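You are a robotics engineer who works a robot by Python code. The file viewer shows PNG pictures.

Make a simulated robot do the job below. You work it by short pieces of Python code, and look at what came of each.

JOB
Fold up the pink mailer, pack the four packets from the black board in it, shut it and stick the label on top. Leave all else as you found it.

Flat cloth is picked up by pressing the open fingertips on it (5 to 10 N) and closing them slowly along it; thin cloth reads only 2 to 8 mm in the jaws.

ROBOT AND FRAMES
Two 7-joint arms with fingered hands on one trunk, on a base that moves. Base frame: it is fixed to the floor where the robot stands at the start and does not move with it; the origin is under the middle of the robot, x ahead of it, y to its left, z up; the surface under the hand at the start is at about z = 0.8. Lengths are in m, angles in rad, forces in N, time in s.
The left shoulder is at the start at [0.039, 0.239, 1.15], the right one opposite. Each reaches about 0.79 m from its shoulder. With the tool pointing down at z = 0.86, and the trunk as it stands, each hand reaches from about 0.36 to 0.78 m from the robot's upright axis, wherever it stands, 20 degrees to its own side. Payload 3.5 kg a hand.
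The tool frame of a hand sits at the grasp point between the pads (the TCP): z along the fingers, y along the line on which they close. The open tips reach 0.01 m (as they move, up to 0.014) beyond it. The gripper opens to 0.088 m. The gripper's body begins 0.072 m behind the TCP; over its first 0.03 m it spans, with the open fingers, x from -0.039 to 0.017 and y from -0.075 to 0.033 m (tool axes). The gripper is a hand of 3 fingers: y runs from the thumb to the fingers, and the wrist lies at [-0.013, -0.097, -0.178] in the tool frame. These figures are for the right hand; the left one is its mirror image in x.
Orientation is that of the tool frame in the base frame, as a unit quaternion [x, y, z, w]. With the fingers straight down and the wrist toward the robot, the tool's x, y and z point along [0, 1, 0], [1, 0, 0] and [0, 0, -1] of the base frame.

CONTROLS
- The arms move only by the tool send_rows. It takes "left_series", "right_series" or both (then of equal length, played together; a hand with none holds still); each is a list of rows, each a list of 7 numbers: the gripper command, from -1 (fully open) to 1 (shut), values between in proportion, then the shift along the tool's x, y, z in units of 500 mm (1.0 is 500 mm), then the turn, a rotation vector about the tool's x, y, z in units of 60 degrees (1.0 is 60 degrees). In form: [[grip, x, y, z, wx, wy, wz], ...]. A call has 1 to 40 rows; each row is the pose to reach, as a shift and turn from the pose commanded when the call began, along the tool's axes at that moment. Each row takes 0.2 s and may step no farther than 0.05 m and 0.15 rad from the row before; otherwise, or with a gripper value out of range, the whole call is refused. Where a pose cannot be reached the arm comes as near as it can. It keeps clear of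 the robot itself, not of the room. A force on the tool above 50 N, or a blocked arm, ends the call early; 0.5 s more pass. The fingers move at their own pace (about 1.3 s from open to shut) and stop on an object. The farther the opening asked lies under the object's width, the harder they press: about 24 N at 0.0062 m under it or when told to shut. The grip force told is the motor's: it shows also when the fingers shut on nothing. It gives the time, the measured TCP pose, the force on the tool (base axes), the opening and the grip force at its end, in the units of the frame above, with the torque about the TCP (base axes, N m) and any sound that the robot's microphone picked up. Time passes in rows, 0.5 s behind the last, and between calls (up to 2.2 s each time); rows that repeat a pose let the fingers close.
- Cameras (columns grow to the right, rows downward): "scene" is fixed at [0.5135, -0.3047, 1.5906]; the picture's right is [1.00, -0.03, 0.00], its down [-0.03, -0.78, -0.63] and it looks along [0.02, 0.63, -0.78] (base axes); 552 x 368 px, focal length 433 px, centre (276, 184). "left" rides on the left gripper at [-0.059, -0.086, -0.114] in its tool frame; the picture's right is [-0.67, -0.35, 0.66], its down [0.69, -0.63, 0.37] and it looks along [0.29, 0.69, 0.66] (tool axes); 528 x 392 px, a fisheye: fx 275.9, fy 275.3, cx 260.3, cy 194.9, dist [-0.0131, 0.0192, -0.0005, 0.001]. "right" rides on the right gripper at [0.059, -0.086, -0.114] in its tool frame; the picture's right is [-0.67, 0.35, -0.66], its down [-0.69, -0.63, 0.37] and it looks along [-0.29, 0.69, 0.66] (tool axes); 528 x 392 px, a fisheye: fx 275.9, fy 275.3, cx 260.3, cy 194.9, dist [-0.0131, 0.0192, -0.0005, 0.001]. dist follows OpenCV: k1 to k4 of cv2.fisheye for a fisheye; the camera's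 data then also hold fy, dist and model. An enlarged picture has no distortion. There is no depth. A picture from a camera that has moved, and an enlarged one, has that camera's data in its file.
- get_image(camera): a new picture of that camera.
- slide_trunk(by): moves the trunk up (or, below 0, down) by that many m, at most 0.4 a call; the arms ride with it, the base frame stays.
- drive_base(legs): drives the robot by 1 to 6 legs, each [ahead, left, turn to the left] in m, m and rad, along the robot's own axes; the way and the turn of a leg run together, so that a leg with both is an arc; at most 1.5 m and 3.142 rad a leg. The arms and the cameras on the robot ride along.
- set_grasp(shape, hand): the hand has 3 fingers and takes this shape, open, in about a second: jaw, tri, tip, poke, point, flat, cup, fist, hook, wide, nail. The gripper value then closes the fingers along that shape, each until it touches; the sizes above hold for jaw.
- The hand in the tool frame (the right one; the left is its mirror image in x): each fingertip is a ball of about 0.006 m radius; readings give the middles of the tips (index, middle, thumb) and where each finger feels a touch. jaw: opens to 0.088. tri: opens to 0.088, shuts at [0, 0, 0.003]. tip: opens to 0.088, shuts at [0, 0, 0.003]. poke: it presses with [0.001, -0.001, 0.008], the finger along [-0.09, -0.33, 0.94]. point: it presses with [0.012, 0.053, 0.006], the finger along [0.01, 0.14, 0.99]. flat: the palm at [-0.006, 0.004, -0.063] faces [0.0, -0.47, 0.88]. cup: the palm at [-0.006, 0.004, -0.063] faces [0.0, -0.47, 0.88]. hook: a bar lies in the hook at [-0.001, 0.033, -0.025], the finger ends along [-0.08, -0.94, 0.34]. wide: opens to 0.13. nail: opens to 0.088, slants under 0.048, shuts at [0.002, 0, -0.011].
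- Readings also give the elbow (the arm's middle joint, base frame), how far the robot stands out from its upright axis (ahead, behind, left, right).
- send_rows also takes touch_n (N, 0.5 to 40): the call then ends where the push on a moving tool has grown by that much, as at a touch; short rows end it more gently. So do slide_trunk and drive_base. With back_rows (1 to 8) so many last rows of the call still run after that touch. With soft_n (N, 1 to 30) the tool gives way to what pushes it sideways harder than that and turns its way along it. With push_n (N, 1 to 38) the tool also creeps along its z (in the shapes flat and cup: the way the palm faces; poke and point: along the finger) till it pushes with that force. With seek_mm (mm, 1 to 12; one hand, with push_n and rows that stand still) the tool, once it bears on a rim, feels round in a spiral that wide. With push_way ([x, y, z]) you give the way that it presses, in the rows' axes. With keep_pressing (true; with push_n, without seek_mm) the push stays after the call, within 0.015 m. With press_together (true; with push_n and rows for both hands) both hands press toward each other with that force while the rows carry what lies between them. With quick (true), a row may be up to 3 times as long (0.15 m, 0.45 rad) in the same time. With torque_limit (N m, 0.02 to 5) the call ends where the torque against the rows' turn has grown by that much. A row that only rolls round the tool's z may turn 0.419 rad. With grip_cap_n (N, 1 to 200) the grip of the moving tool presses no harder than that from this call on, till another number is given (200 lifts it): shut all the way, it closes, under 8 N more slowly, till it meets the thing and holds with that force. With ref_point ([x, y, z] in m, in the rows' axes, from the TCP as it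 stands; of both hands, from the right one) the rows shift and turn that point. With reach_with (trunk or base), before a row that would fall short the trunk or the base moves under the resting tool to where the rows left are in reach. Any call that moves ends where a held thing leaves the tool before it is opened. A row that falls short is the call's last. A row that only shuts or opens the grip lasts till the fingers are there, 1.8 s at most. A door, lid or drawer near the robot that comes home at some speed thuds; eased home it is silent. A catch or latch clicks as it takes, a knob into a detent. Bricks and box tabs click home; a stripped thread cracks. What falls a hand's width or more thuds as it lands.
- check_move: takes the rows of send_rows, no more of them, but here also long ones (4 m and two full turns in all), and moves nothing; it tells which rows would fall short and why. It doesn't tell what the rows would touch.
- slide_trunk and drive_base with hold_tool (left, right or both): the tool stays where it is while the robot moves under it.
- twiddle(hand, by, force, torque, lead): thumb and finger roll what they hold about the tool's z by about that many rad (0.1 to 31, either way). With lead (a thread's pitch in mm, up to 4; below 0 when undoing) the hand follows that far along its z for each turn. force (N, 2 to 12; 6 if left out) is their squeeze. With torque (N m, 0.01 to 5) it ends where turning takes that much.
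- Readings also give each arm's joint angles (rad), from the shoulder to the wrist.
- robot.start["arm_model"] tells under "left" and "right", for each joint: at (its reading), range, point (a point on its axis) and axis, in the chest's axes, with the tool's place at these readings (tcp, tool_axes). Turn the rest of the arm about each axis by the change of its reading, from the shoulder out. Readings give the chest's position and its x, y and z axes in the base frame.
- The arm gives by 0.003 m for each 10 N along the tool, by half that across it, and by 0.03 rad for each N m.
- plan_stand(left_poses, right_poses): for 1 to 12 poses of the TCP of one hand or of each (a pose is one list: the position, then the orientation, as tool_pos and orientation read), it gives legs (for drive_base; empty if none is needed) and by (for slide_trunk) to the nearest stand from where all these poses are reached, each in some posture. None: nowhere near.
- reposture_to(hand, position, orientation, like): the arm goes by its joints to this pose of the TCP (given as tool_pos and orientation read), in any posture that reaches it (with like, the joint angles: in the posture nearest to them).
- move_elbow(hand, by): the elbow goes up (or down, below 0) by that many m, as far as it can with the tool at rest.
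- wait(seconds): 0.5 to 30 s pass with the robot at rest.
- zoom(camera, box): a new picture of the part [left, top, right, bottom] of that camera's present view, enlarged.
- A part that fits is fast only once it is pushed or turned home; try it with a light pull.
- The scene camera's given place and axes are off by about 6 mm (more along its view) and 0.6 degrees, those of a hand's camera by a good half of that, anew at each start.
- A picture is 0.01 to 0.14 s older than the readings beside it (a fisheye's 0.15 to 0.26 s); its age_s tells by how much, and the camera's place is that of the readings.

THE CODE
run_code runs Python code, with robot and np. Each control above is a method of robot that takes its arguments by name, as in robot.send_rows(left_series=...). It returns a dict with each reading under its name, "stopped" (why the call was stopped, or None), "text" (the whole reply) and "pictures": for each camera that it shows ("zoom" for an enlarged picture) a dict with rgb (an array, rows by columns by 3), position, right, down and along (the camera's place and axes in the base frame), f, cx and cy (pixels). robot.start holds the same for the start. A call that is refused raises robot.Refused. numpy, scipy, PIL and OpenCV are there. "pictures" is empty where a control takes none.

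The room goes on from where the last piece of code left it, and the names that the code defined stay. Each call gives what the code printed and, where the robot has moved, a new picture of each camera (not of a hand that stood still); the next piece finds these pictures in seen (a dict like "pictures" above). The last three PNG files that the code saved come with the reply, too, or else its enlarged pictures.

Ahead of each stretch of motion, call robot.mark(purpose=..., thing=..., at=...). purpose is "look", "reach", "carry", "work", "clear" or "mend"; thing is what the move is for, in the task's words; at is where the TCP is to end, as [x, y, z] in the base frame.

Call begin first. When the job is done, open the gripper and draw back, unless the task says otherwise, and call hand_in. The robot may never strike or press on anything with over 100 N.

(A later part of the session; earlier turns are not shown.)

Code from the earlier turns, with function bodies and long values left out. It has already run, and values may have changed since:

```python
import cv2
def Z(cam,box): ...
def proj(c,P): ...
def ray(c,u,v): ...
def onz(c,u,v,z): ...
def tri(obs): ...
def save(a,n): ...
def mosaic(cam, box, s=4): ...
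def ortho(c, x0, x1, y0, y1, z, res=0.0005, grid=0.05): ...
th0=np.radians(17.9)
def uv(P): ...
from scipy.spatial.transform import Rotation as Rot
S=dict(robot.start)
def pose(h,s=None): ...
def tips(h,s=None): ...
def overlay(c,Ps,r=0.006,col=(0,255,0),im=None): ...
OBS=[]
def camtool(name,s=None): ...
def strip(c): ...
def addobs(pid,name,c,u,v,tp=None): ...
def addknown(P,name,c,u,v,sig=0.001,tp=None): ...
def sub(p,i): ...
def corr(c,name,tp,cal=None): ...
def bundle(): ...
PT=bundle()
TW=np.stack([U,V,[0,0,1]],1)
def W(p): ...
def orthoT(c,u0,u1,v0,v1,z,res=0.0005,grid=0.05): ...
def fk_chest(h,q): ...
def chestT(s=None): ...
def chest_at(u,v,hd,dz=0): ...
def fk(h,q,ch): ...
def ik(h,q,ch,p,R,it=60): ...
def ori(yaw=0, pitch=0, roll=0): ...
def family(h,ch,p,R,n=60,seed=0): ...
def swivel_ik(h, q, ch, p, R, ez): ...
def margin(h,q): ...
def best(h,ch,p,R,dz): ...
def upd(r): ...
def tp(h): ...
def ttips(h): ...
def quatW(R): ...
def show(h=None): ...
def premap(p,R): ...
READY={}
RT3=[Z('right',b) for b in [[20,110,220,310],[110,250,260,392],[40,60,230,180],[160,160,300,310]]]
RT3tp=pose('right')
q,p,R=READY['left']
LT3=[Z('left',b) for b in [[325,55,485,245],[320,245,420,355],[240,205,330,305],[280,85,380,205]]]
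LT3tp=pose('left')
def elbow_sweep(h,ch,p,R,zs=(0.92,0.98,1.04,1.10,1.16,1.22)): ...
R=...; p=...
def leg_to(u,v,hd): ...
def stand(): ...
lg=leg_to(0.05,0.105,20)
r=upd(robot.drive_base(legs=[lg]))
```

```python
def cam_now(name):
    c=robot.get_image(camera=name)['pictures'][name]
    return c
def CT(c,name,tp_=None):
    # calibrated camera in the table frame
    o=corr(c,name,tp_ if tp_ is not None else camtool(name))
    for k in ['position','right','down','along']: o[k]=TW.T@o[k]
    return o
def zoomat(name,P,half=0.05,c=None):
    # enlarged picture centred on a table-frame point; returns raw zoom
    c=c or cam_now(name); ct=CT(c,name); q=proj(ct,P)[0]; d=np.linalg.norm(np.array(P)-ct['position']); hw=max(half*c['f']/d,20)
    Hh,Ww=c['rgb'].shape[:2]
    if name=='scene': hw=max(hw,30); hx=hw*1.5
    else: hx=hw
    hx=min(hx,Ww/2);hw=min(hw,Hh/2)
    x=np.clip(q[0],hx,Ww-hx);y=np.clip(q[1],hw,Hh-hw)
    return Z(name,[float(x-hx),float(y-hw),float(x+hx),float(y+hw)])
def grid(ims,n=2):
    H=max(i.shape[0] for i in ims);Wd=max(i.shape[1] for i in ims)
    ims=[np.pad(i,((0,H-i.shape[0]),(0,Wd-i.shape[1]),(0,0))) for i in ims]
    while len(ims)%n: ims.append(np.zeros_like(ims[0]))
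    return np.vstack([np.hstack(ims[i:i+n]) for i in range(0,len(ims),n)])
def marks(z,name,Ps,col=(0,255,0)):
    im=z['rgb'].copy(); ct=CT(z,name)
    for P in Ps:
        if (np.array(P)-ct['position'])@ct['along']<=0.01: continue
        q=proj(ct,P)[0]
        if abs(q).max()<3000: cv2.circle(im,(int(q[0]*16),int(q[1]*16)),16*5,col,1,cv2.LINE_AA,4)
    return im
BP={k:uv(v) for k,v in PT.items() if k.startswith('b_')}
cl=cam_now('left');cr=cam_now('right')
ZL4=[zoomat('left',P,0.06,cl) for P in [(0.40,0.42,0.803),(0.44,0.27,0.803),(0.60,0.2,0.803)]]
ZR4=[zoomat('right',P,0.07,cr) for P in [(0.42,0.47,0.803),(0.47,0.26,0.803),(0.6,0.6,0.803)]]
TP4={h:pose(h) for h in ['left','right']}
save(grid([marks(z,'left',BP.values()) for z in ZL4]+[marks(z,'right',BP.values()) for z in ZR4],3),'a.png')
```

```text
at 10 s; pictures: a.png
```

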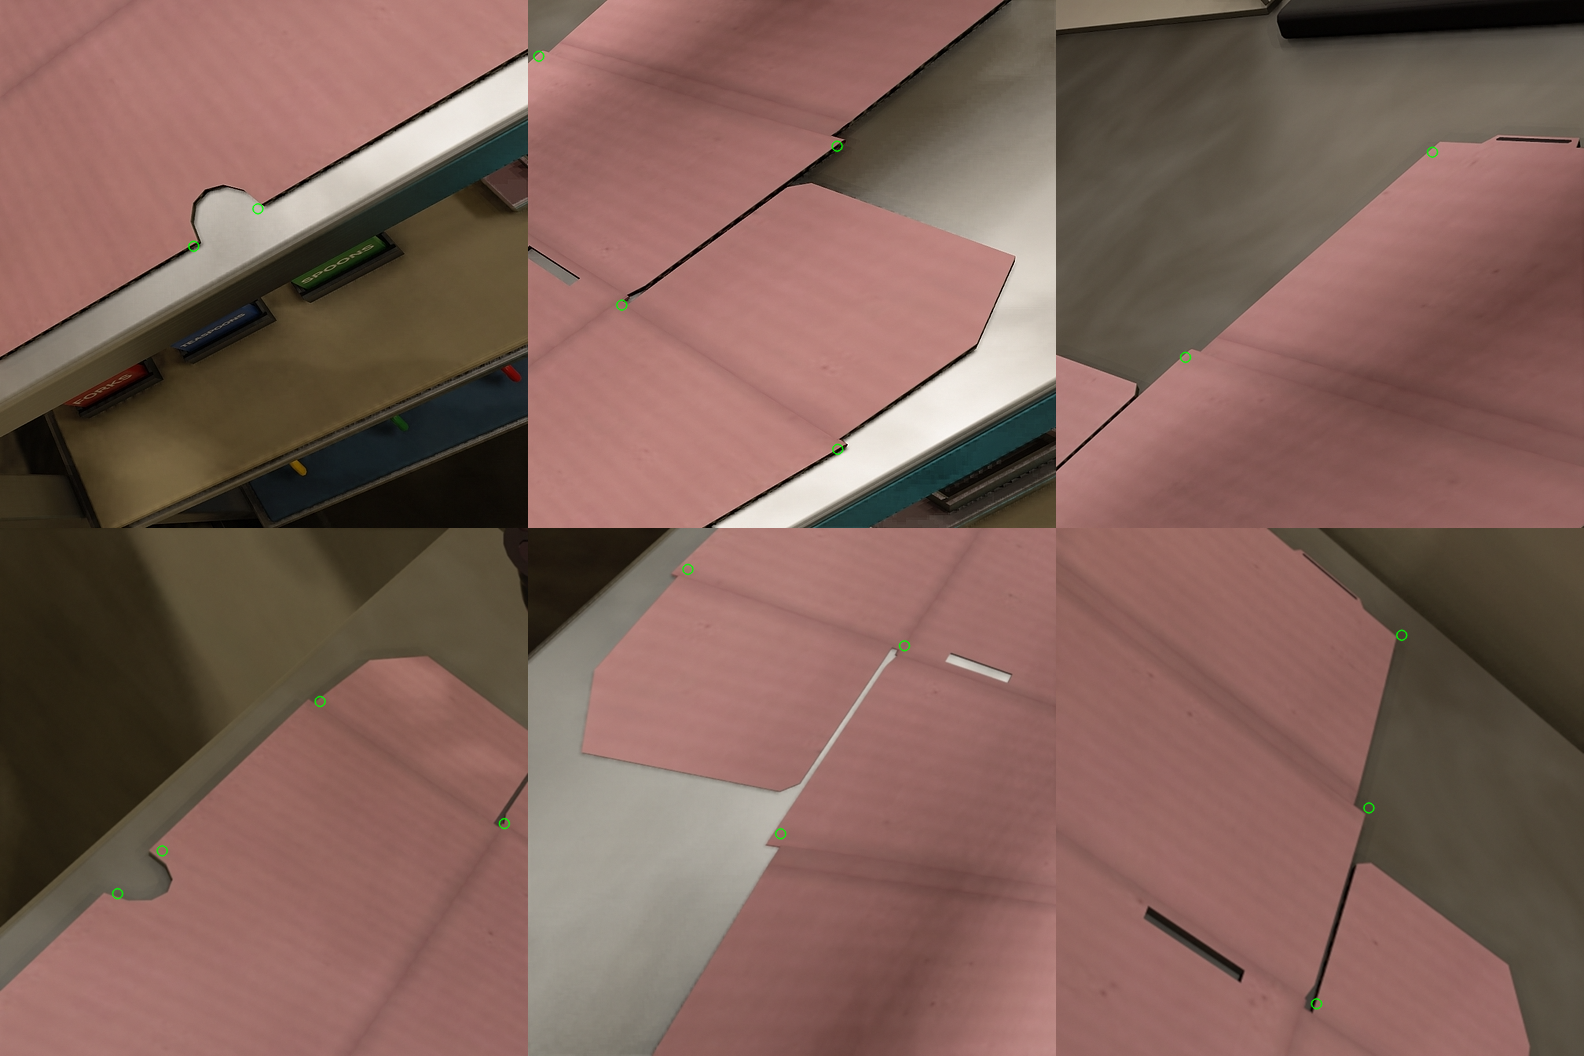

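```python
def ao(pid,name,zs_,p,n=3,tp_=None):
    i=int(p[0]//528)+n*int(p[1]//528); addobs(pid,name,zs_[i],p[0]%528,p[1]%528,tp_)
ZZ=ZL4+ZR4
for pid,p in {'b_notchL':(199,240),'b_notchR':(263,203),'b_Rout_front':(845,140),'b_frontR':(846,442),'b_baseRF':(629,298),'b_Rin_back':(1439,142),'b_Rout_back':(1192,349)}.items(): ao(pid,'left',ZZ,p,3,TP4['left'])
for pid,p in {'b_notchL':(149,851),'b_notchR':(104,894),'b_frontL':(309,702),'b_baseLF':(495,823),'b_frontR':(672,575),'b_baseRF':(892,649),'b_Rout_front':(766,845),'b_Lin_back':(1397,638),'b_Lout_back':(1365,815),'b_baseLB':(1312,1009)}.items(): ao(pid,'right',ZZ,p,3,TP4['right'])
for pid,p in {'lab1':(183,171),'lab4':(362,122),'lab3':(488,308),'lab2':(356,412),'red3':(662,200),'red1':(927,103),'red4':(693,384),'yel4':(85,717),'yel1':(193,715),'pur1':(394,757),'pur4':(351,790),'pur3':(478,893),'pur2':(503,855),'grn1':(686,571),'grn2':(765,569),'grn4':(813,985),'b_Rin_front':(104,650),'b_Rin_back':(333,708)}.items():
    if pid!='red4': ao(pid,'right',RT3,p,2,RT3tp)
for pid,p in {'lab1':(257,311),'lab4':(52,367),'lab2':(228,107),'yel2':(657,75),'yel3':(841,69),'yel4':(862,450),'yel1':(644,402),'pur3':(254,579),'pur2':(112,680),'pur4':(333,932),'grn2':(612,995),'grn1':(688,1007)}.items(): ao(pid,'left',LT3,p,2,LT3tp)
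ZB=[0.802,0.004]
PT=bundle()
for k,P in PT.items():
    e=[round(1000*float(np.linalg.norm(np.cross(ray(corr(o[2],o[1],o[3]),o[4],o[5]),P-corr(o[2],o[1],o[3])['position']))),1) for o in OBS if o[0]==k]
    print(k,uv(P),e)
```

```text
cost 107.42995984220434 zb 0.807589606463875 {'scene': array([-0.0088, -0.0028,  0.0065, -0.002 ,  0.0024, -0.0039]), 'left': array([-0.0011,  0.0046, -0.0011, -0.0063,  0.0006,  0.0042]), 'right': array([ 0.0005,  0.0031, -0.0008,  0.0008, -0.0034,  0.0081])}
b_Lin_back [0.6059 0.6835 0.8075] [0.2, 0.4, 0.3]
b_Lout_back [0.612  0.6021 0.8072] [0.5, 2.2, 0.5]
b_Rin_back [0.5999 0.1392 0.808 ] [0.1, 0.8, 1.2, 0.6, 1.5]
b_Rin_front [0.4741 0.1414 0.8073] [0.6, 0.3, 0.8]
b_Rout_back [0.6082 0.2201 0.8077] [0.5, 1.4, 0.5]
b_Rout_front [0.4682 0.2221 0.8073] [0.2, 0.7, 0.6, 0.6]
b_baseLB [0.6122 0.5215 0.8077] [0.5, 0.3, 0.5]
b_baseLF [0.4705 0.5225 0.8078] [0.4, 0.7, 0.3]
b_baseRB [0.609  0.301  0.8074] [0.3, 0.5]
b_baseRF [0.4684 0.3016 0.8079] [0.2, 0.4, 1.2, 0.8]
b_earRB_tip [0.6672 0.238  0.8076] [0.4, 0.3]
b_frontL [0.3961 0.5223 0.8076] [0.9, 0.5, 0.3]
b_frontR [0.3934 0.3035 0.8075] [0.1, 0.5, 0.4, 0.5]
b_notchL [0.3945 0.4237 0.8077] [0.3, 0.2, 0.6, 0.9]
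b_notchR [0.3942 0.4017 0.8077] [0.2, 0.7, 0.5, 1.0]
grn1 [ 0.6184 -0.0632  0.8304] [0.3, 0.8, 0.8, 0.5, 0.3]
grn2 [ 0.6571 -0.0659  0.8303] [0.2, 0.6, 0.2, 0.2, 0.4]
grn3 [ 0.6477 -0.2333  0.8288] [0.5, 0.5]
grn4 [ 0.6085 -0.2296  0.8307] [1.7, 0.6, 2.3]
lab1 [ 0.4441 -0.0705  0.8899] [0.4, 1.7, 3.8, 0.8, 1.4]
lab2 [ 0.4778 -0.1798  0.8906] [0.4, 0.6, 0.5, 1.2, 1.0]
lab3 [ 0.5499 -0.1576  0.8924] [0.1, 0.7, 1.0, 0.8]
lab4 [ 0.5158 -0.049   0.8926] [0.5, 0.3, 0.3, 0.5]
pur1 [0.6201 0.0864 0.8287] [0.7, 0.4, 0.5, 0.5]
pur2 [0.6903 0.01   0.8304] [0.5, 0.5, 0.5, 2.4, 0.3]
pur3 [ 0.6481 -0.028   0.8305] [0.7, 0.6, 1.3, 1.4, 0.4]
pur4 [0.5774 0.0481 0.8303] [1.1, 0.8, 0.1, 1.8, 0.2]
red1 [ 0.5881 -0.2079  0.8287] [0.4, 0.5, 1.2]
red2 [ 0.5823 -0.2637  0.8294] [0.0, 0.0]
red3 [ 0.4805 -0.1962  0.8264] [0.3, 3.4, 1.7]
yel1 [0.5022 0.0874 0.8282] [0.3, 0.2, 0.4, 1.4, 0.6]
yel2 [0.5274 0.0123 0.8288] [0.3, 0.2, 0.5]
yel3 [ 0.4818 -0.0034  0.8263] [0.5, 0.7, 0.4]
yel4 [0.4557 0.0724 0.8282] [0.9, 1.1, 1.2, 1.3]
at 10 s; pictures: none, as the robot has not moved
```

```python
GR={'left':-1.0,'right':-1.0}
def g_of(w): return float(np.clip(1-2*w/0.088,-1,1))
def sample(start,wps,n=None,v=0.035,w=0.11,ease=True):
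    # wps: list of (p,R,grip); returns dense path parameterised by cost
    P=[start]+[(np.array(p,float),R,g) for p,R,g in wps]
    cost=[max(np.linalg.norm(b[0]-a[0])/v,Rot.from_matrix(b[1]@a[1].T).magnitude()/w,1e-3) for a,b in zip(P[:-1],P[1:])]
    cum=np.r_[0,np.cumsum(cost)]
    need=int(np.ceil(cum[-1]+(1.0 if ease and cum[-1]>2 else 0)))
    n=n or max(need,1)
    if ease and n>3:
        st=np.ones(n); st[0]=st[-1]=0.5; s=np.cumsum(st)/st.sum()
    else: s=np.arange(1,n+1)/n
    out=[]
    for x in s*cum[-1]:
        i=min(np.searchsorted(cum,x-1e-9)-1,len(cost)-1); i=max(i,0); f=(x-cum[i])/cost[i]; a,b=P[i],P[i+1]
        out.append((a[0]+(b[0]-a[0])*f,Rot.from_rotvec(Rot.from_matrix(b[1]@a[1].T).as_rotvec()*f).as_matrix()@a[1],a[2]+(b[2]-a[2])*f))
    return out
def torows(start,seq):
    p0,R0=start[:2]
    return [[float(np.clip(g,-1,1))]+(R0.T@(p-p0)/0.5).tolist()+(Rot.from_matrix(R0.T@R).as_rotvec()/(np.pi/3)).tolist() for p,R,g in seq]
def simpath(h,seq):
    q=np.array(S[h+'_joint angles']); ch=chestT(); worst=9; emax=0; vmax=-9; zmin=9
    for p,R,g in seq:
        q,e=ik(h,q,ch,p,R); worst=min(worst,margin(h,q)); emax=max(emax,e); P=fk(h,q,ch)[2]; vmax=max(vmax,P[3][1],P[5][1]); zmin=min(zmin,P[3][2])
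    return dict(margin=round(worst,2),err=round(emax,4),vmax=round(vmax,3),elb_zmin=round(zmin,3),q=np.round(q,2))
def move(left=None,right=None,v=0.035,w=0.11,n=None,ease=True,dry=False,hold=0,quiet=False,**kw):
    hs={h:x for h,x in (('left',left),('right',right)) if x is not None}
    st={h:tp(h)+(GR[h],) for h in hs}
    if n is None: n=max(len(sample(st[h],hs[h],None,v,w,ease)) for h in hs)
    seq={h:sample(st[h],hs[h],n,v,w,ease) for h in hs}
    for h in hs: seq[h]+= [seq[h][-1]]*hold
    args={h+'_series':torows(st[h],seq[h]) for h in hs}
    if dry:
        print(n,'rows',robot.check_move(**args)['text'])
        for h in hs: print(h,simpath(h,seq[h]))
        return
    r=upd(robot.send_rows(**args,**kw))
    for h in hs: GR[h]=seq[h][-1][2]
    if not quiet:
        print(n,'rows'); show(None if len(hs)>1 else list(hs)[0])
        ex=[l for l in r['text'].split('\n') if not l.startswith(('time','left_tool','right_tool','left_or','right_or','left_force','right_force','left_mom','right_mom','left_grip','right_grip','left_shape','right_shape','left_fingertips','right_fingertips','left_joint','right_joint','left_elbow','right_elbow','trunk travel','robot x','stands out','chest'))]
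        if ex: print('  ',ex)
    return r
def mk(purpose,thing,p): robot.mark(purpose=purpose,thing=thing,at=W(p).tolist())
Lw=[([0.405,0.445,0.85],ori(0,10),g_of(0.04))]; Rw=[([0.57,0.345,0.90],ori(70),g_of(0.06)),([0.572,0.35,0.83],ori(70),g_of(0.06))]
move(Lw,Rw,dry=True)
mk('reach','pink mailer',[0.572,0.35,0.83])
r=move(Lw,Rw); print(S['left_fingertips'],S['right_fingertips'],S['stands out'])
```

```text
7 rows every row is in reach
left fingertips at the last pose, as now bent (base frame): [[0.294, 0.564, 0.857], [0.236, 0.553, 0.889], [0.201, 0.534, 0.841]]
right fingertips at the last pose, as now bent (base frame): [[0.433, 0.56, 0.827], [0.447, 0.56, 0.826], [0.434, 0.461, 0.828]]
left {'margin': np.float64(0.13), 'err': np.float64(0.0002), 'vmax': np.float64(0.617), 'elb_zmin': np.float64(0.962), 'q': array([ 0.34,  0.93, -0.47,  2.25,  0.84, -1.3 ,  1.  ])}
right {'margin': np.float64(0.72), 'err': np.float64(0.0), 'vmax': np.float64(0.255), 'elb_zmin': np.float64(1.01), 'q': array([ 1.17,  0.32, -0.94,  1.21,  1.24, -1.14,  0.42])}
7 rows
left p [0.4049 0.4457 0.8512] y [0.985 0.001 0.171] z [ 0.171  0.002 -0.985] F [0.1 0.3 0.5] w 0.0502 gf 0.1 elb [0.031 0.595 0.966] q [ 0.36  0.94 -0.48  2.26  0.84 -1.32  1.03]
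right p [0.5718 0.3503 0.8285] y [ 0.34   0.941 -0.002] z [-0.004 -0.001 -1.   ] F [-0.2  0.4 -0.1] w 0.0611 gf 0.0 elb [ 0.454 -0.018  1.009] q [ 1.17  0.33 -0.95  1.22  1.24 -1.14  0.42]
t 12.3 stopped None chest z 1.1489
   ["left joints allow a turn about the tool's z of: [4.887, -1.571]", "right joints allow a turn about the tool's z of: [1.745, -0.873]"]
[[-0.0008, 0.0244, -0.0116], [0.0082, -0.0032, -0.0405], [-0.0004, -0.0343, 0.0006]] [[0.0046, 0.036, 0.0051], [-0.0092, 0.0354, 0.0034], [-0.0003, -0.0368, 0.0027]] [0.625, 0.264, 0.544, 0.325]
at 12 s; pictures: scene, right, left
```

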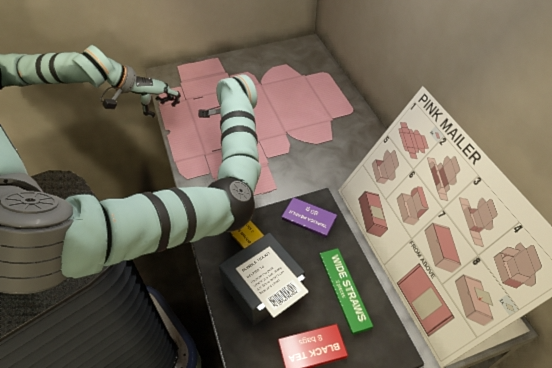

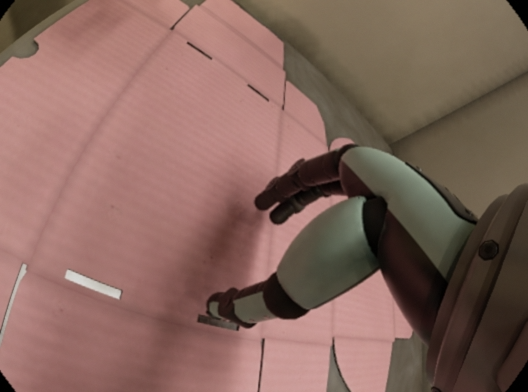

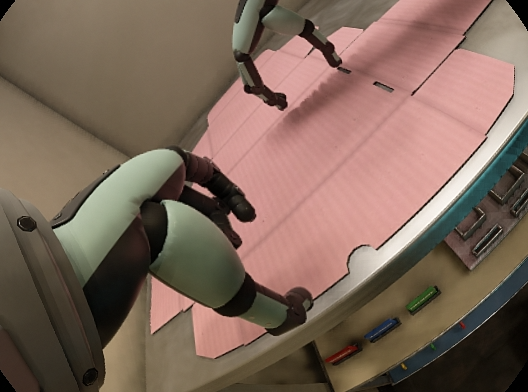

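```python
mk('work','pink mailer',[0.572,0.35,0.812])
r=move(right=[([0.572,0.35,0.805],ori(70),GR['right'])],v=0.003,ease=False,touch_n=2.0)
print(r['text']); print(ttips('right'))
```

```text
8 rows
right p [0.5726 0.3524 0.8144] y [0.345 0.939 0.006] z [ 0.004  0.005 -1.   ] F [ 0.6 -0.5 -0.3] w 0.0607 gf 0.1 elb [ 0.451 -0.015  1.002] q [ 1.15  0.31 -0.95  1.18  1.21 -1.1   0.4 ]
t 14.7 stopped stopped in row 8 (right hand): the force on the tool changed by as much as was asked; the commanded pose now lies on the row's line, as far along as the tool got chest z 1.1488
   ['right_touch: [-, [-0.0054, 0.0361, 0.0091], -]', "right joints allow a turn about the tool's z of: [1.745, -0.873]", "stopped in row 8 (right hand): the force on the tool changed by as much as was asked; the commanded pose now lies on the row's line, as far along as the tool got"]
time: 14.7
left_tool_pos: [0.2485, 0.5489, 0.8508]
left_orientation: [0.586, 0.806, 0.07, 0.05]
left_force: [-0.1, -0.4, 0.4]
left_moment: [-0.01, -0.02, -0.03]
left_grip_width: 0.0407
left_gripper_force: 0.2
left_shape: nail
left_fingertips: [[-0.0012, 0.0246, -0.011], [0.0071, -0.0032, -0.0398], [-0.0013, -0.0266, -0.0115]]
left_joint angles: [0.356, 0.939, -0.482, 2.262, 0.84, -1.319, 1.031]
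left_elbow: [-0.1536, 0.5752, 0.9655]
right_tool_pos: [0.4366, 0.5113, 0.8144]
right_orientation: [0.02, 1.0, 0.003, 0.001]
right_force: [0.7, -0.3, -0.3]
right_moment: [0.0, -0.03, -0.02]
right_grip_width: 0.0607
right_gripper_force: 0.1
right_shape: jaw
right_fingertips: [[0.0046, 0.036, 0.0051], [-0.0092, 0.0354, 0.0034], [-0.0003, -0.0368, 0.0027]]
right_touch: [-, [-0.0054, 0.0361, 0.0091], -]
right_joint angles: [1.15, 0.307, -0.953, 1.183, 1.208, -1.096, 0.398]
right_elbow: [0.4339, 0.1247, 1.0022]
right joints allow a turn about the tool's z of: [1.745, -0.873]
trunk travel left (down, up): [-0.225, 0.229]
robot x, y, heading: [0.013, 0.1194, 0.651]
stands out: [0.627, 0.264, 0.544, 0.321]
chest position: [0.0265, 0.128, 1.1488]
chest axes: [[0.7853, 0.6024, -0.1427], [-0.6088, 0.7934, -0.0011], [0.1126, 0.0877, 0.9898]]
stopped in row 8 (right hand): the force on the tool changed by as much as was asked; the commanded pose now lies on the row's line, as far along as the tool got
[[0.5807 0.3878 0.8095]
 [0.5935 0.3824 0.8112]
 [0.5602 0.3177 0.8115]]
at 15 s; pictures: scene, right, left
```

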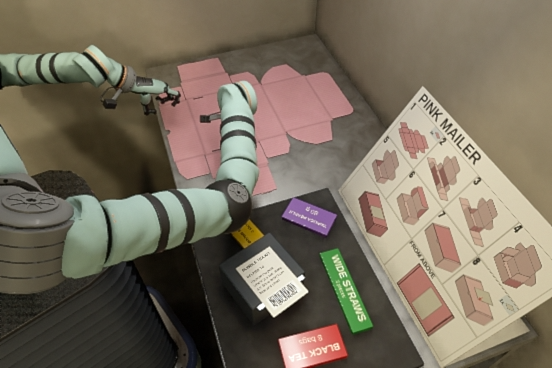

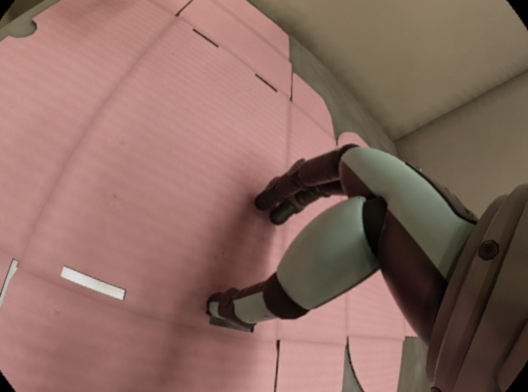

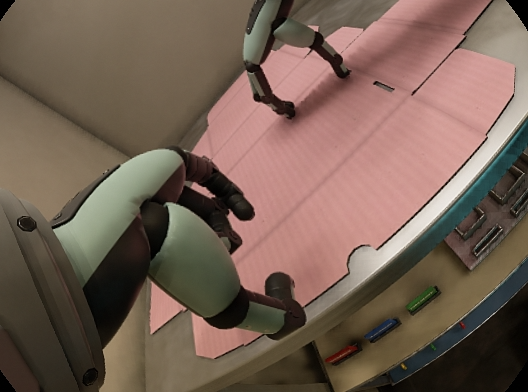

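```python
r=upd(robot.send_rows(right_series=[[GR['right'],0,0,0,0,0,0]]*4,push_n=7,keep_pressing=True)); show('right'); print(S.get('right_touch'),S['right_fingertips'],S['left_fingertips'])
print([l for l in r['text'].split('\n')][-3:])
tl=ttips('left'); print(tl)
zs=zoomat('scene',(tl[0]+tl[2])/2+[0,0,0.015],0.04)
zl1=zoomat('left',tl[2],0.025); zl2=zoomat('left',tl[0],0.03); zr1=zoomat('left',ttips('right').mean(0),0.06)
save(cv2.resize(marks(zs,'scene',tl),None,fx=2,fy=2,interpolation=cv2.INTER_CUBIC),'a.png')
save(grid([marks(zl1,'left',tl),marks(zl2,'left',tl),marks(zr1,'left',ttips('right'))],3),'b.png')
```

```text
right p [0.5723 0.3527 0.8142] y [0.349 0.937 0.006] z [ 0.004  0.005 -1.   ] F [0.3 0.2 7.6] w 0.0605 gf 0.1 elb [ 0.448 -0.018  1.004] q [ 1.15  0.3  -0.95  1.18  1.21 -1.09  0.39]
t 15.8 stopped None chest z 1.1475
[None, [-0.0083, 0.0362, 0.0098], [0.0029, -0.0412, 0.0089]] [[0.0046, 0.036, 0.0051], [-0.0092, 0.0354, 0.0034], [-0.0003, -0.0368, 0.0027]] [[-0.0012, 0.0246, -0.011], [0.0071, -0.0032, -0.0398], [-0.0013, -0.0266, -0.0115]]
['stands out: [0.627, 0.264, 0.544, 0.321]', 'chest position: [0.0258, 0.126, 1.1475]', 'chest axes: [[0.7854, 0.6025, -0.1417], [-0.6088, 0.7933, -0.001], [0.1119, 0.087, 0.9899]]']
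[[0.4272 0.4446 0.8659]
 [0.3948 0.4528 0.8895]
 [0.3766 0.4444 0.8576]]
at 16 s; pictures: scene, a.png, b.png
```

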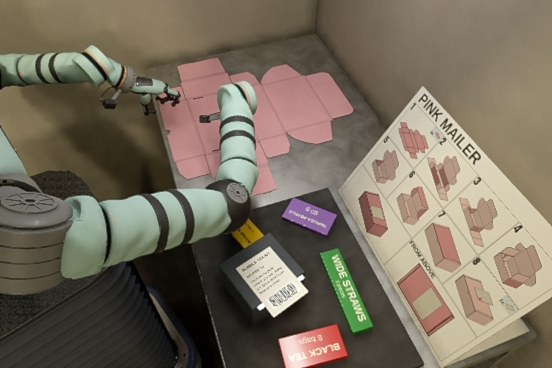

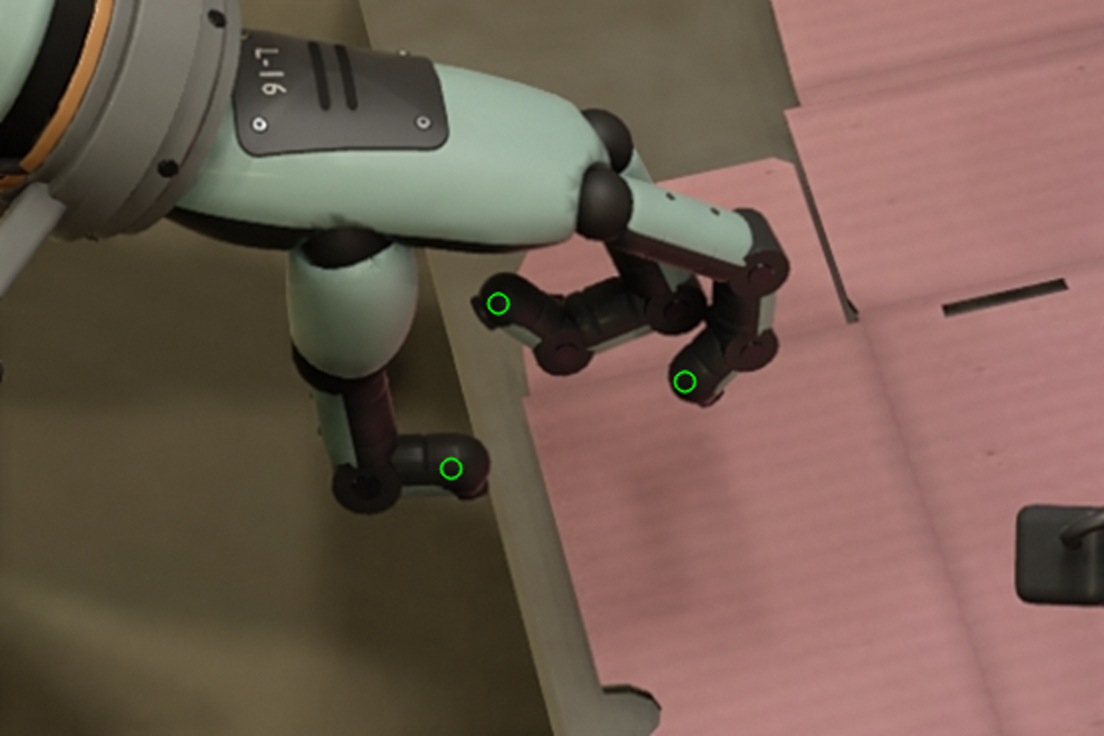

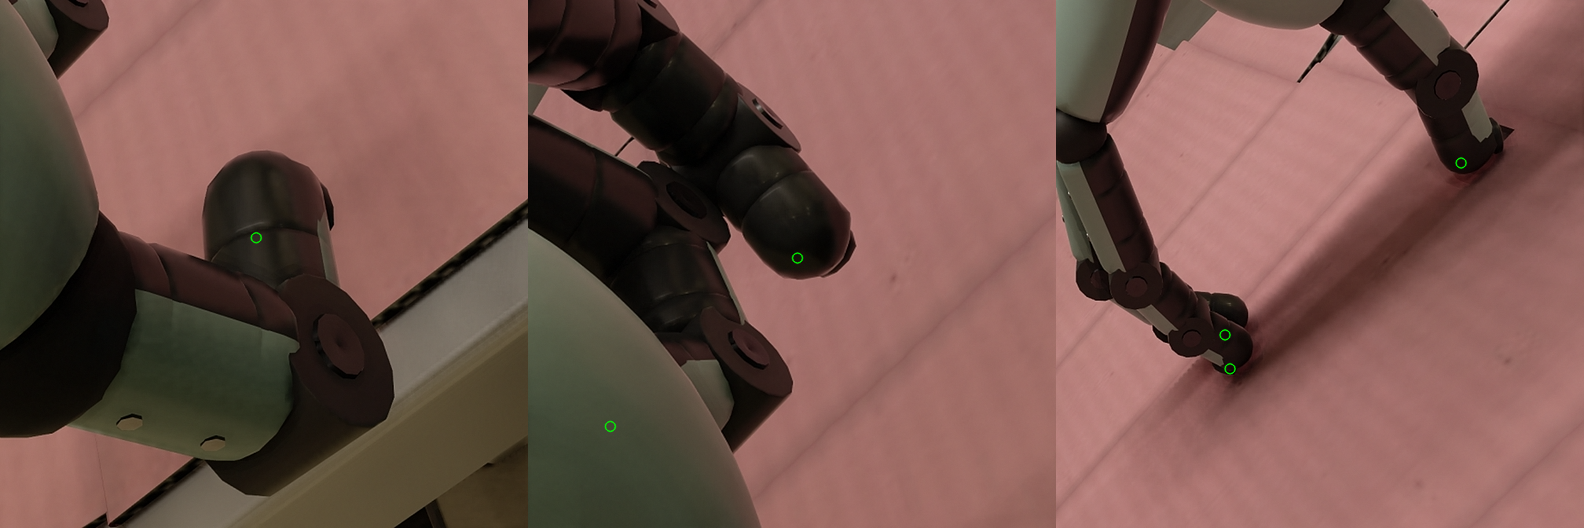

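```python
def onplane(ct,u,v,P0,n):
    d=ray(ct,u,v); n=np.array(n,float); return ct['position']+d*((np.array(P0)-ct['position'])@n)/(d@n)
def totool(h,P): p,R=tp(h); return R.T@(np.array(P)-p)
cs=CT(zs,'scene'); c1=CT(zl1,'left'); c2=CT(zl2,'left')
for n,a,c,b in [('thumbIP',(366,487),c1,(343,345)),('thumbtip',(460,465),c1,(263,208)),('idxtip',(695,375),c2,(797-528,222)),('idxDIP',(755,351),c2,(768-528,112))]:
    P,e=tri([(cs,a[0]/2,a[1]/2),(c,*b)]); print(n,totool('left',P),e)
for n,a,dv in [('thumbIP',(366,487),-0.007),('thumbtip',(460,465),0),('nail',(486,492),-0.004),('thumbMP',(340,362),0),('thumbbase',(345,245),0),('idxtip',(695,375),0),('idxnail',(706,405),-0.004),('idxDIP',(755,351),-0.007),('idxPIP',(765,272),-0.007),('idxMCP',(604,203),0),('flange',(200,180),-0.03)]:
    print(n,totool('left',onplane(cs,a[0]/2,a[1]/2,[0,0.4444+dv,0],[0,1,0])))
zz=Z('scene',[140,92,170,112]); z2=Z('scene',[158,86,188,106])
save(grid([cv2.convertScaleAbs(zz['rgb'],alpha=2.2),cv2.convertScaleAbs(z2['rgb'],alpha=2.2)]),'a.png')
```

```text
thumbIP [-0.0087 -0.0433 -0.0194] [0.001141465582907816, 0.0011414655829078823]
thumbtip [-0.0036 -0.0246 -0.0125] [0.0005737346405782587, 0.0005737346405784207]
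idxtip [-0.0039  0.0272 -0.013 ] [0.0004502036008506769, 0.0004502036008506118]
idxDIP [-0.0086  0.0408 -0.0169] [0.0006806303294795823, 0.0006806303294794599]
thumbIP [-0.0083 -0.0426 -0.0202]
thumbtip [-0.0013 -0.0246 -0.0112]
nail [-0.0053 -0.022  -0.0056]
thumbMP [-0.0012 -0.0358 -0.0463]
thumbbase [-0.0012 -0.0236 -0.0723]
idxtip [-0.0014  0.0272 -0.0115]
idxnail [-0.0054  0.0268 -0.0065]
idxDIP [-0.0084  0.0411 -0.0175]
idxPIP [-0.0083  0.0498 -0.0355]
idxMCP [-0.0013  0.026  -0.06  ]
flange [-0.0311 -0.0371 -0.1198]
at 16 s; pictures: a.png
```

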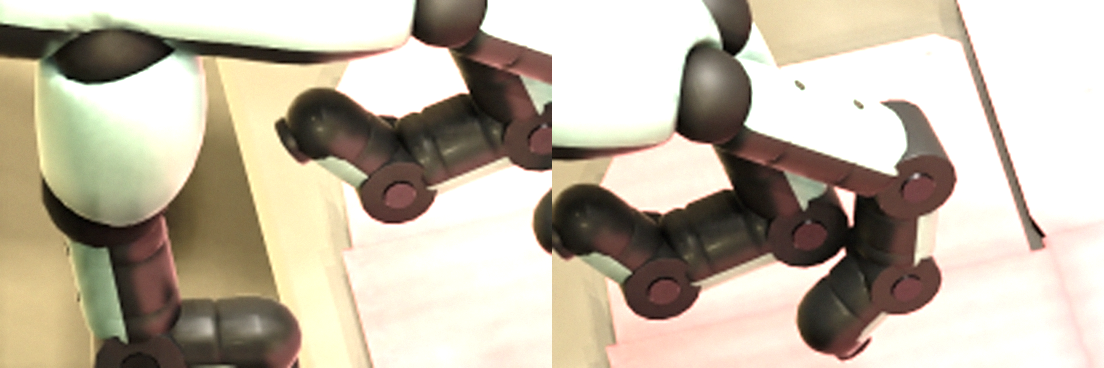

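```python
ZB=[0.8048,0.0006]; PT=bundle()
for k in PT:
    if k.startswith('b_'): print(k,uv(PT[k]))
cl=cam_now('left')
z=zoomat('left',[0.392,0.435,0.805],0.045,cl); ct=CT(z,'left')
save(grid([z['rgb'],ortho(dict(ct),0.36,0.44,0.39,0.47,0.8048,0.00015,0.01)]),'a.png')
```

```text
cost 109.64177779792251 zb 0.8064473425864411 {'scene': array([-0.0088, -0.0025,  0.0068, -0.003 ,  0.0024, -0.004 ]), 'left': array([-0.001 ,  0.0044, -0.0001, -0.0067,  0.0005,  0.0041]), 'right': array([ 0.0006,  0.0033, -0.0001,  0.0013, -0.0037,  0.0081])}
b_Lin_back [0.606  0.6838 0.8063]
b_Lout_back [0.6121 0.6023 0.806 ]
b_Rin_back [0.6    0.1393 0.8069]
b_Rin_front [0.4742 0.1415 0.8062]
b_Rout_back [0.6083 0.2202 0.8066]
b_Rout_front [0.4682 0.2222 0.8062]
b_baseLB [0.6123 0.5218 0.8066]
b_baseLF [0.4705 0.5228 0.8067]
b_baseRB [0.6091 0.3012 0.8063]
b_baseRF [0.4684 0.3018 0.8068]
b_earRB_tip [0.6674 0.2382 0.8064]
b_frontL [0.3961 0.5226 0.8065]
b_frontR [0.3933 0.3037 0.8065]
b_notchL [0.3944 0.4239 0.8066]
b_notchR [0.3942 0.4019 0.8066]
at 16 s; pictures: a.png
```

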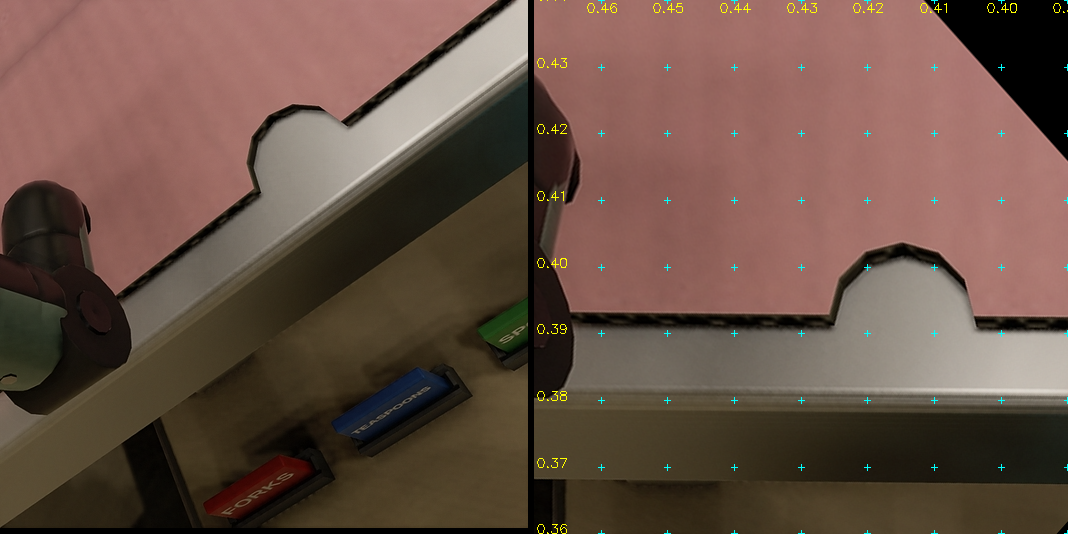

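```python
THL=np.array([-0.002,-0.0255,-0.0115])
def at(P,R,off): return np.array(P,float)-R@np.array(off)
Rs=ori(0,12)
mk('reach','front wall of the pink mailer',at([0.385,0.448,0.81],Rs,THL))
r=move(left=[(at([0.384,0.448,0.82],Rs,THL),Rs,GR['left'])],v=0.02)
r=move(left=[(at([0.385,0.448,0.802],Rs,THL),Rs,GR['left'])],v=0.002,ease=False,touch_n=2.0)
print(ttips('left'),S['left_fingertips'],S['right_force'])
p,R=tp('left'); P=p+R@THL; print(P)
z=zoomat('left',P,0.025); zs=zoomat('scene',P,0.02)
save(grid([z['rgb'],cv2.convertScaleAbs(zs['rgb'],alpha=1.6)]),'a.png')
```

```text
2 rows
left p [0.4094 0.4497 0.8133] y [ 0.978 -0.     0.206] z [ 0.206  0.007 -0.978] F [ 0.2  0.8 -0.1] w 0.0407 gf 0.0 elb [0.02  0.581 0.95 ] q [ 0.3   0.89 -0.51  2.17  0.68 -1.16  0.95]
t 16.5 stopped None chest z 1.1475
   ['right_still pressing with: 7', 'right_touch: [-, [-0.0072, 0.0359, 0.0104], [0.0022, -0.0407, 0.0092]]', "left joints allow a turn about the tool's z of: [4.887, -1.571]"]
9 rows
left p [0.4117 0.4508 0.8008] y [0.977 0.002 0.212] z [ 0.212 -0.    -0.977] F [ 0.6 -1.   0.9] w 0.0407 gf 0.1 elb [0.016 0.576 0.944] q [ 0.28  0.87 -0.52  2.13  0.65 -1.1   0.92]
t 18.8 stopped stopped in row 9 (left hand): the force on the tool changed by as much as was asked; the commanded pose now lies on the row's line, as far along as the tool got chest z 1.1475
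   ['left_touch: [-, -, [0.0032, -0.029, -0.0049]]', 'right_still pressing with: 7', 'right_touch: [-, [-0.008, 0.0366, 0.0102], -]', "left joints allow a turn about the tool's z of: [4.887, -1.571]", "stopped in row 9 (left hand): the force on the tool changed by as much as was asked; the commanded pose now lies on the row's line, as far along as the tool got"]
[[0.4334 0.4496 0.8168]
 [0.4001 0.4579 0.839 ]
 [0.3832 0.4494 0.8064]] [[-0.0012, 0.0246, -0.011], [0.0071, -0.0032, -0.0398], [-0.0013, -0.0266, -0.0115]] [0.4, -0.6, 4.0]
[0.3843 0.4487 0.8066]
at 19 s; pictures: scene, left, a.png
```

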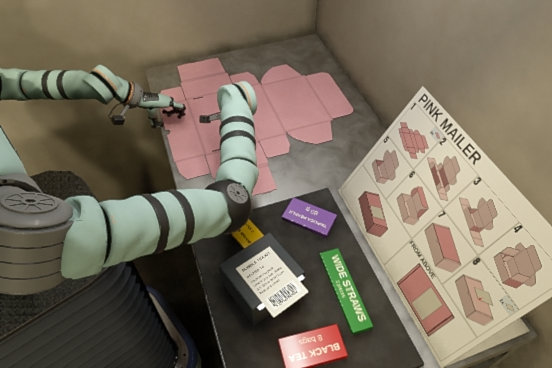

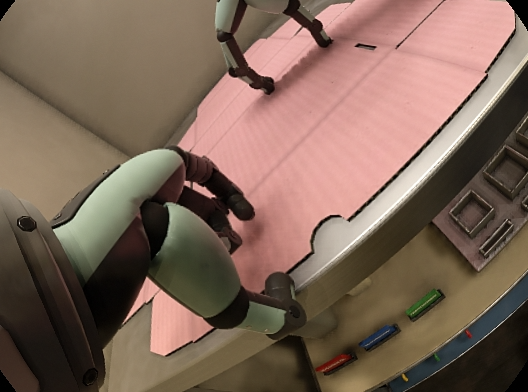

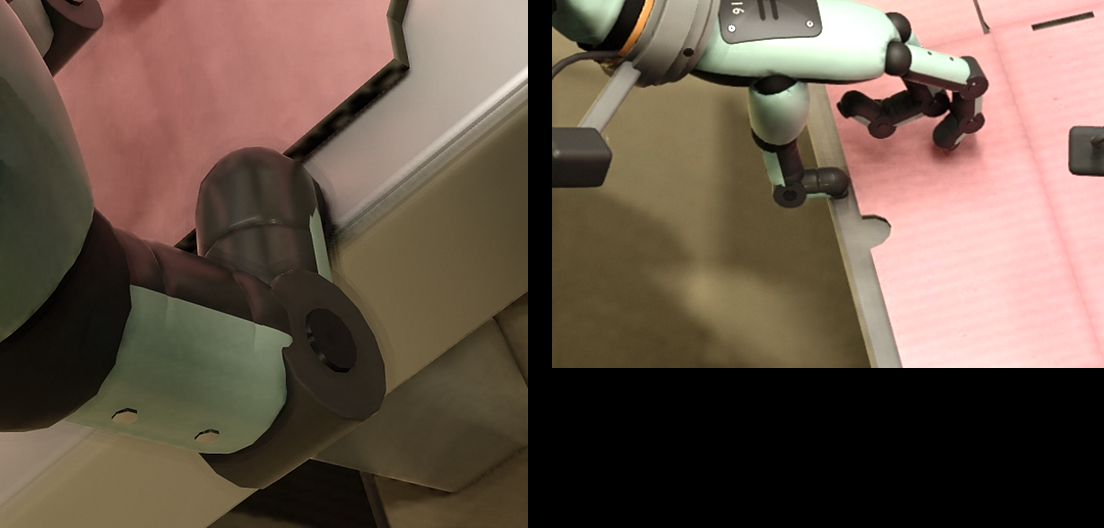

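```python
def way(h,d): return (tp(h)[1].T@np.array(d,float)).tolist()
def rel(h,d,R=None,g=None):
    p,R0=tp(h); return (p+np.array(d,float),R0 if R is None else R,GR[h] if g is None else g)
mk('work','front wall of the pink mailer',tp('left')[0]+[0.008,0,0])
r=move(left=[rel('left',[0.008,0,0])],v=0.002,ease=False,push_n=2,push_way=way('left',[0,0,-1]),touch_n=6)
p,R=tp('left'); P=p+R@THL; print(P,TW.T@np.array(S['right_force']))
z=zoomat('left',P,0.025); zs=Z('scene',[150,110,186,134])
save(grid([z['rgb'],cv2.convertScaleAbs(zs['rgb'],alpha=1.3)]),'a.png')
```

```text
5 rows
left p [0.4148 0.4516 0.8011] y [0.977 0.002 0.212] z [ 0.212 -0.    -0.977] F [-0.  -1.   1.8] w 0.0412 gf 0.0 elb [0.018 0.58  0.944] q [ 0.29  0.87 -0.53  2.12  0.65 -1.1   0.92]
t 20.0 stopped stopped in row 4 (left hand): the force on the tool changed by as much as was asked; the commanded pose now lies on the row's line, as far along as the tool got chest z 1.1485
   ['left_touch: [-, -, [0.001, -0.0265, -0.0051]]', 'right_still pressing with: 7', 'right_touch: [-, [-0.0084, 0.037, 0.01], [0.0028, -0.0413, 0.0097]]', "left joints allow a turn about the tool's z of: [4.887, -1.571]", "stopped in row 4 (left hand): the force on the tool changed by as much as was asked; the commanded pose now lies on the row's line, as far along as the tool got"]
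[0.3874 0.4495 0.8069] [-0.2488 -0.4451  8.5   ]
at 20 s; pictures: scene, a.png
```

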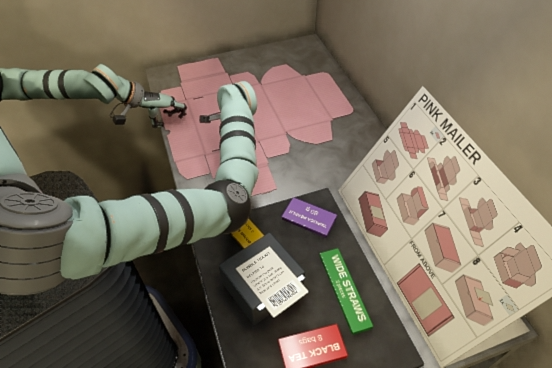

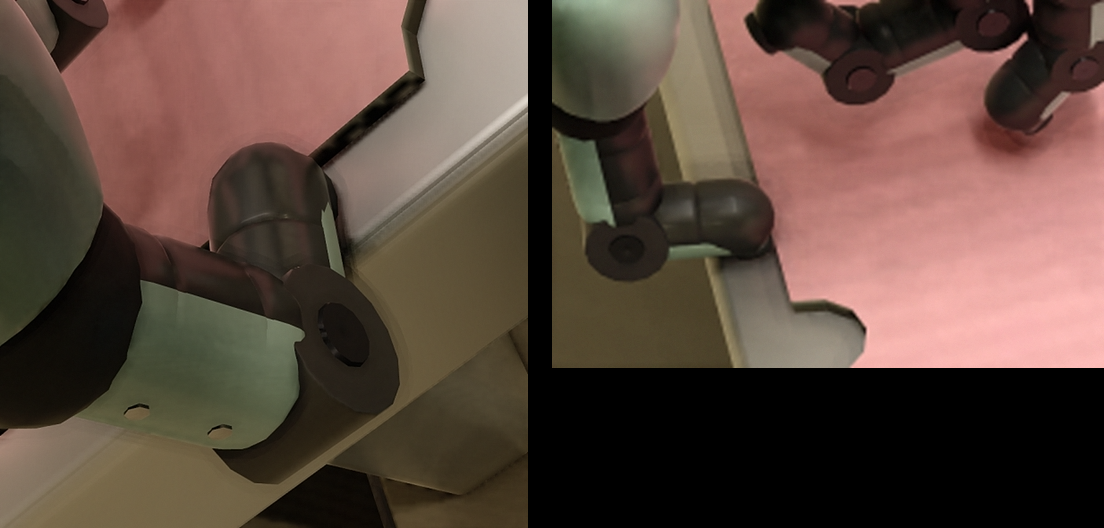

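```python
p,R=tp('left'); L=0.076
seq=[(p.copy(),R,GR['left'])]*3+[(p+[L-np.sqrt(L*L-h*h),0,h],R,GR['left']) for h in np.arange(1,9)*0.0015]
def play(h,seq,quiet=False,**kw):
    r=upd(robot.send_rows(**{h+'_series':torows(tp(h),seq)},**kw)); GR[h]=seq[-1][2]
    if not quiet: show(h); print('   touch',S.get(h+'_touch') if (h+'_touch') in r else None, [l for l in r['text'].split('\n') if any(k in l for k in ('sound','heard','click','short','push','pressing'))])
    return r
mk('work','front wall of the pink mailer',seq[-1][0])
r=play('left',seq,push_n=4,push_way=way('left',[1,0,0]))
p,R=tp('left'); P=p+R@THL; print(P,TW.T@np.array(S['right_force']))
z=zoomat('left',P,0.04); zs=Z('scene',[140,100,200,140])
save(grid([z['rgb'],cv2.convertScaleAbs(zs['rgb'],alpha=1.3)]),'a.png')
```

```text
left p [0.4205 0.4521 0.8124] y [0.977 0.002 0.215] z [ 0.215 -0.001 -0.977] F [ 0.4 -0.3 -0.2] w 0.0409 gf 0.0 elb [0.022 0.581 0.949] q [ 0.32  0.87 -0.52  2.13  0.69 -1.14  0.93]
t 22.5 stopped None chest z 1.1485
   touch None ['right_still pressing with: 7']
[0.3932 0.4501 0.8182] [ 0.7276 -0.0248  8.6   ]
at 23 s; pictures: scene, left, a.png
```

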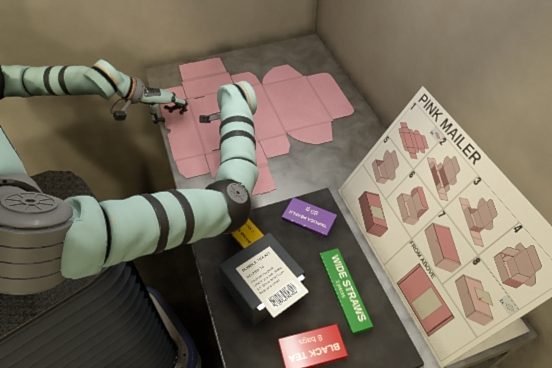

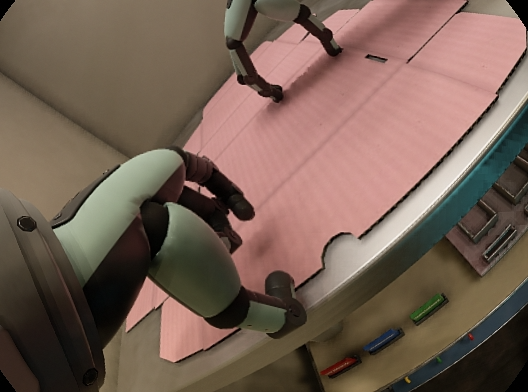

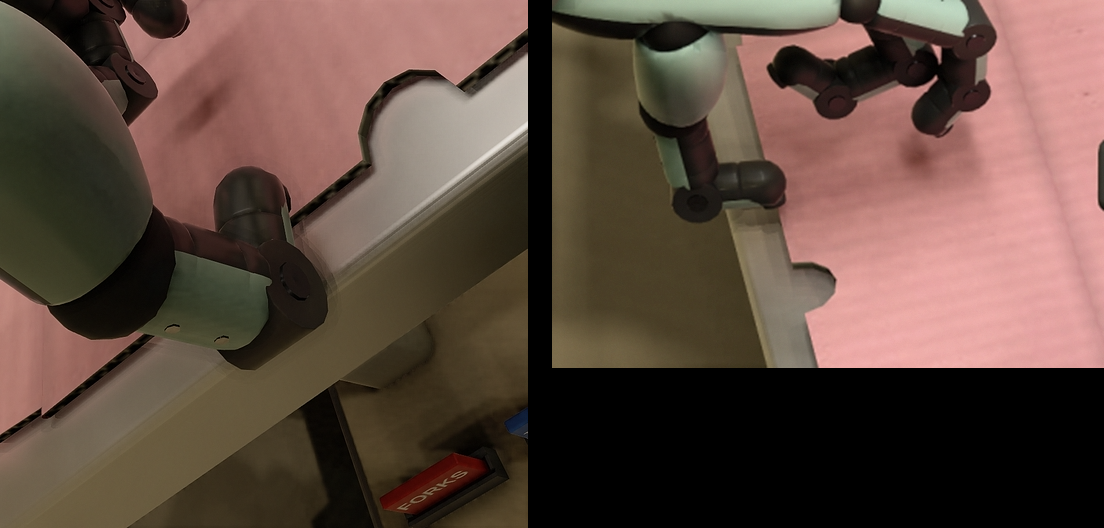

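```python
cl=cam_now('left'); cr=cam_now('right')
tr=ttips('right'); tl=ttips('left')
ims=[zoomat('left',tr[2],0.014,cl)['rgb'],zoomat('left',tr[0],0.014,cl)['rgb'],zoomat('left',tl[0],0.012,cl)['rgb'],zoomat('right',tr[2],0.012,cr)['rgb'],zoomat('right',tr[0],0.014,cr)['rgb'],Z('scene',[150,100,186,124])['rgb'][:,:528]]
def gam(a,g=0.55): return (255*(a/255.)**g).astype(np.uint8)
save(grid([gam(i) for i in ims],3),'a.png')
```

```text
at 23 s; pictures: a.png
```

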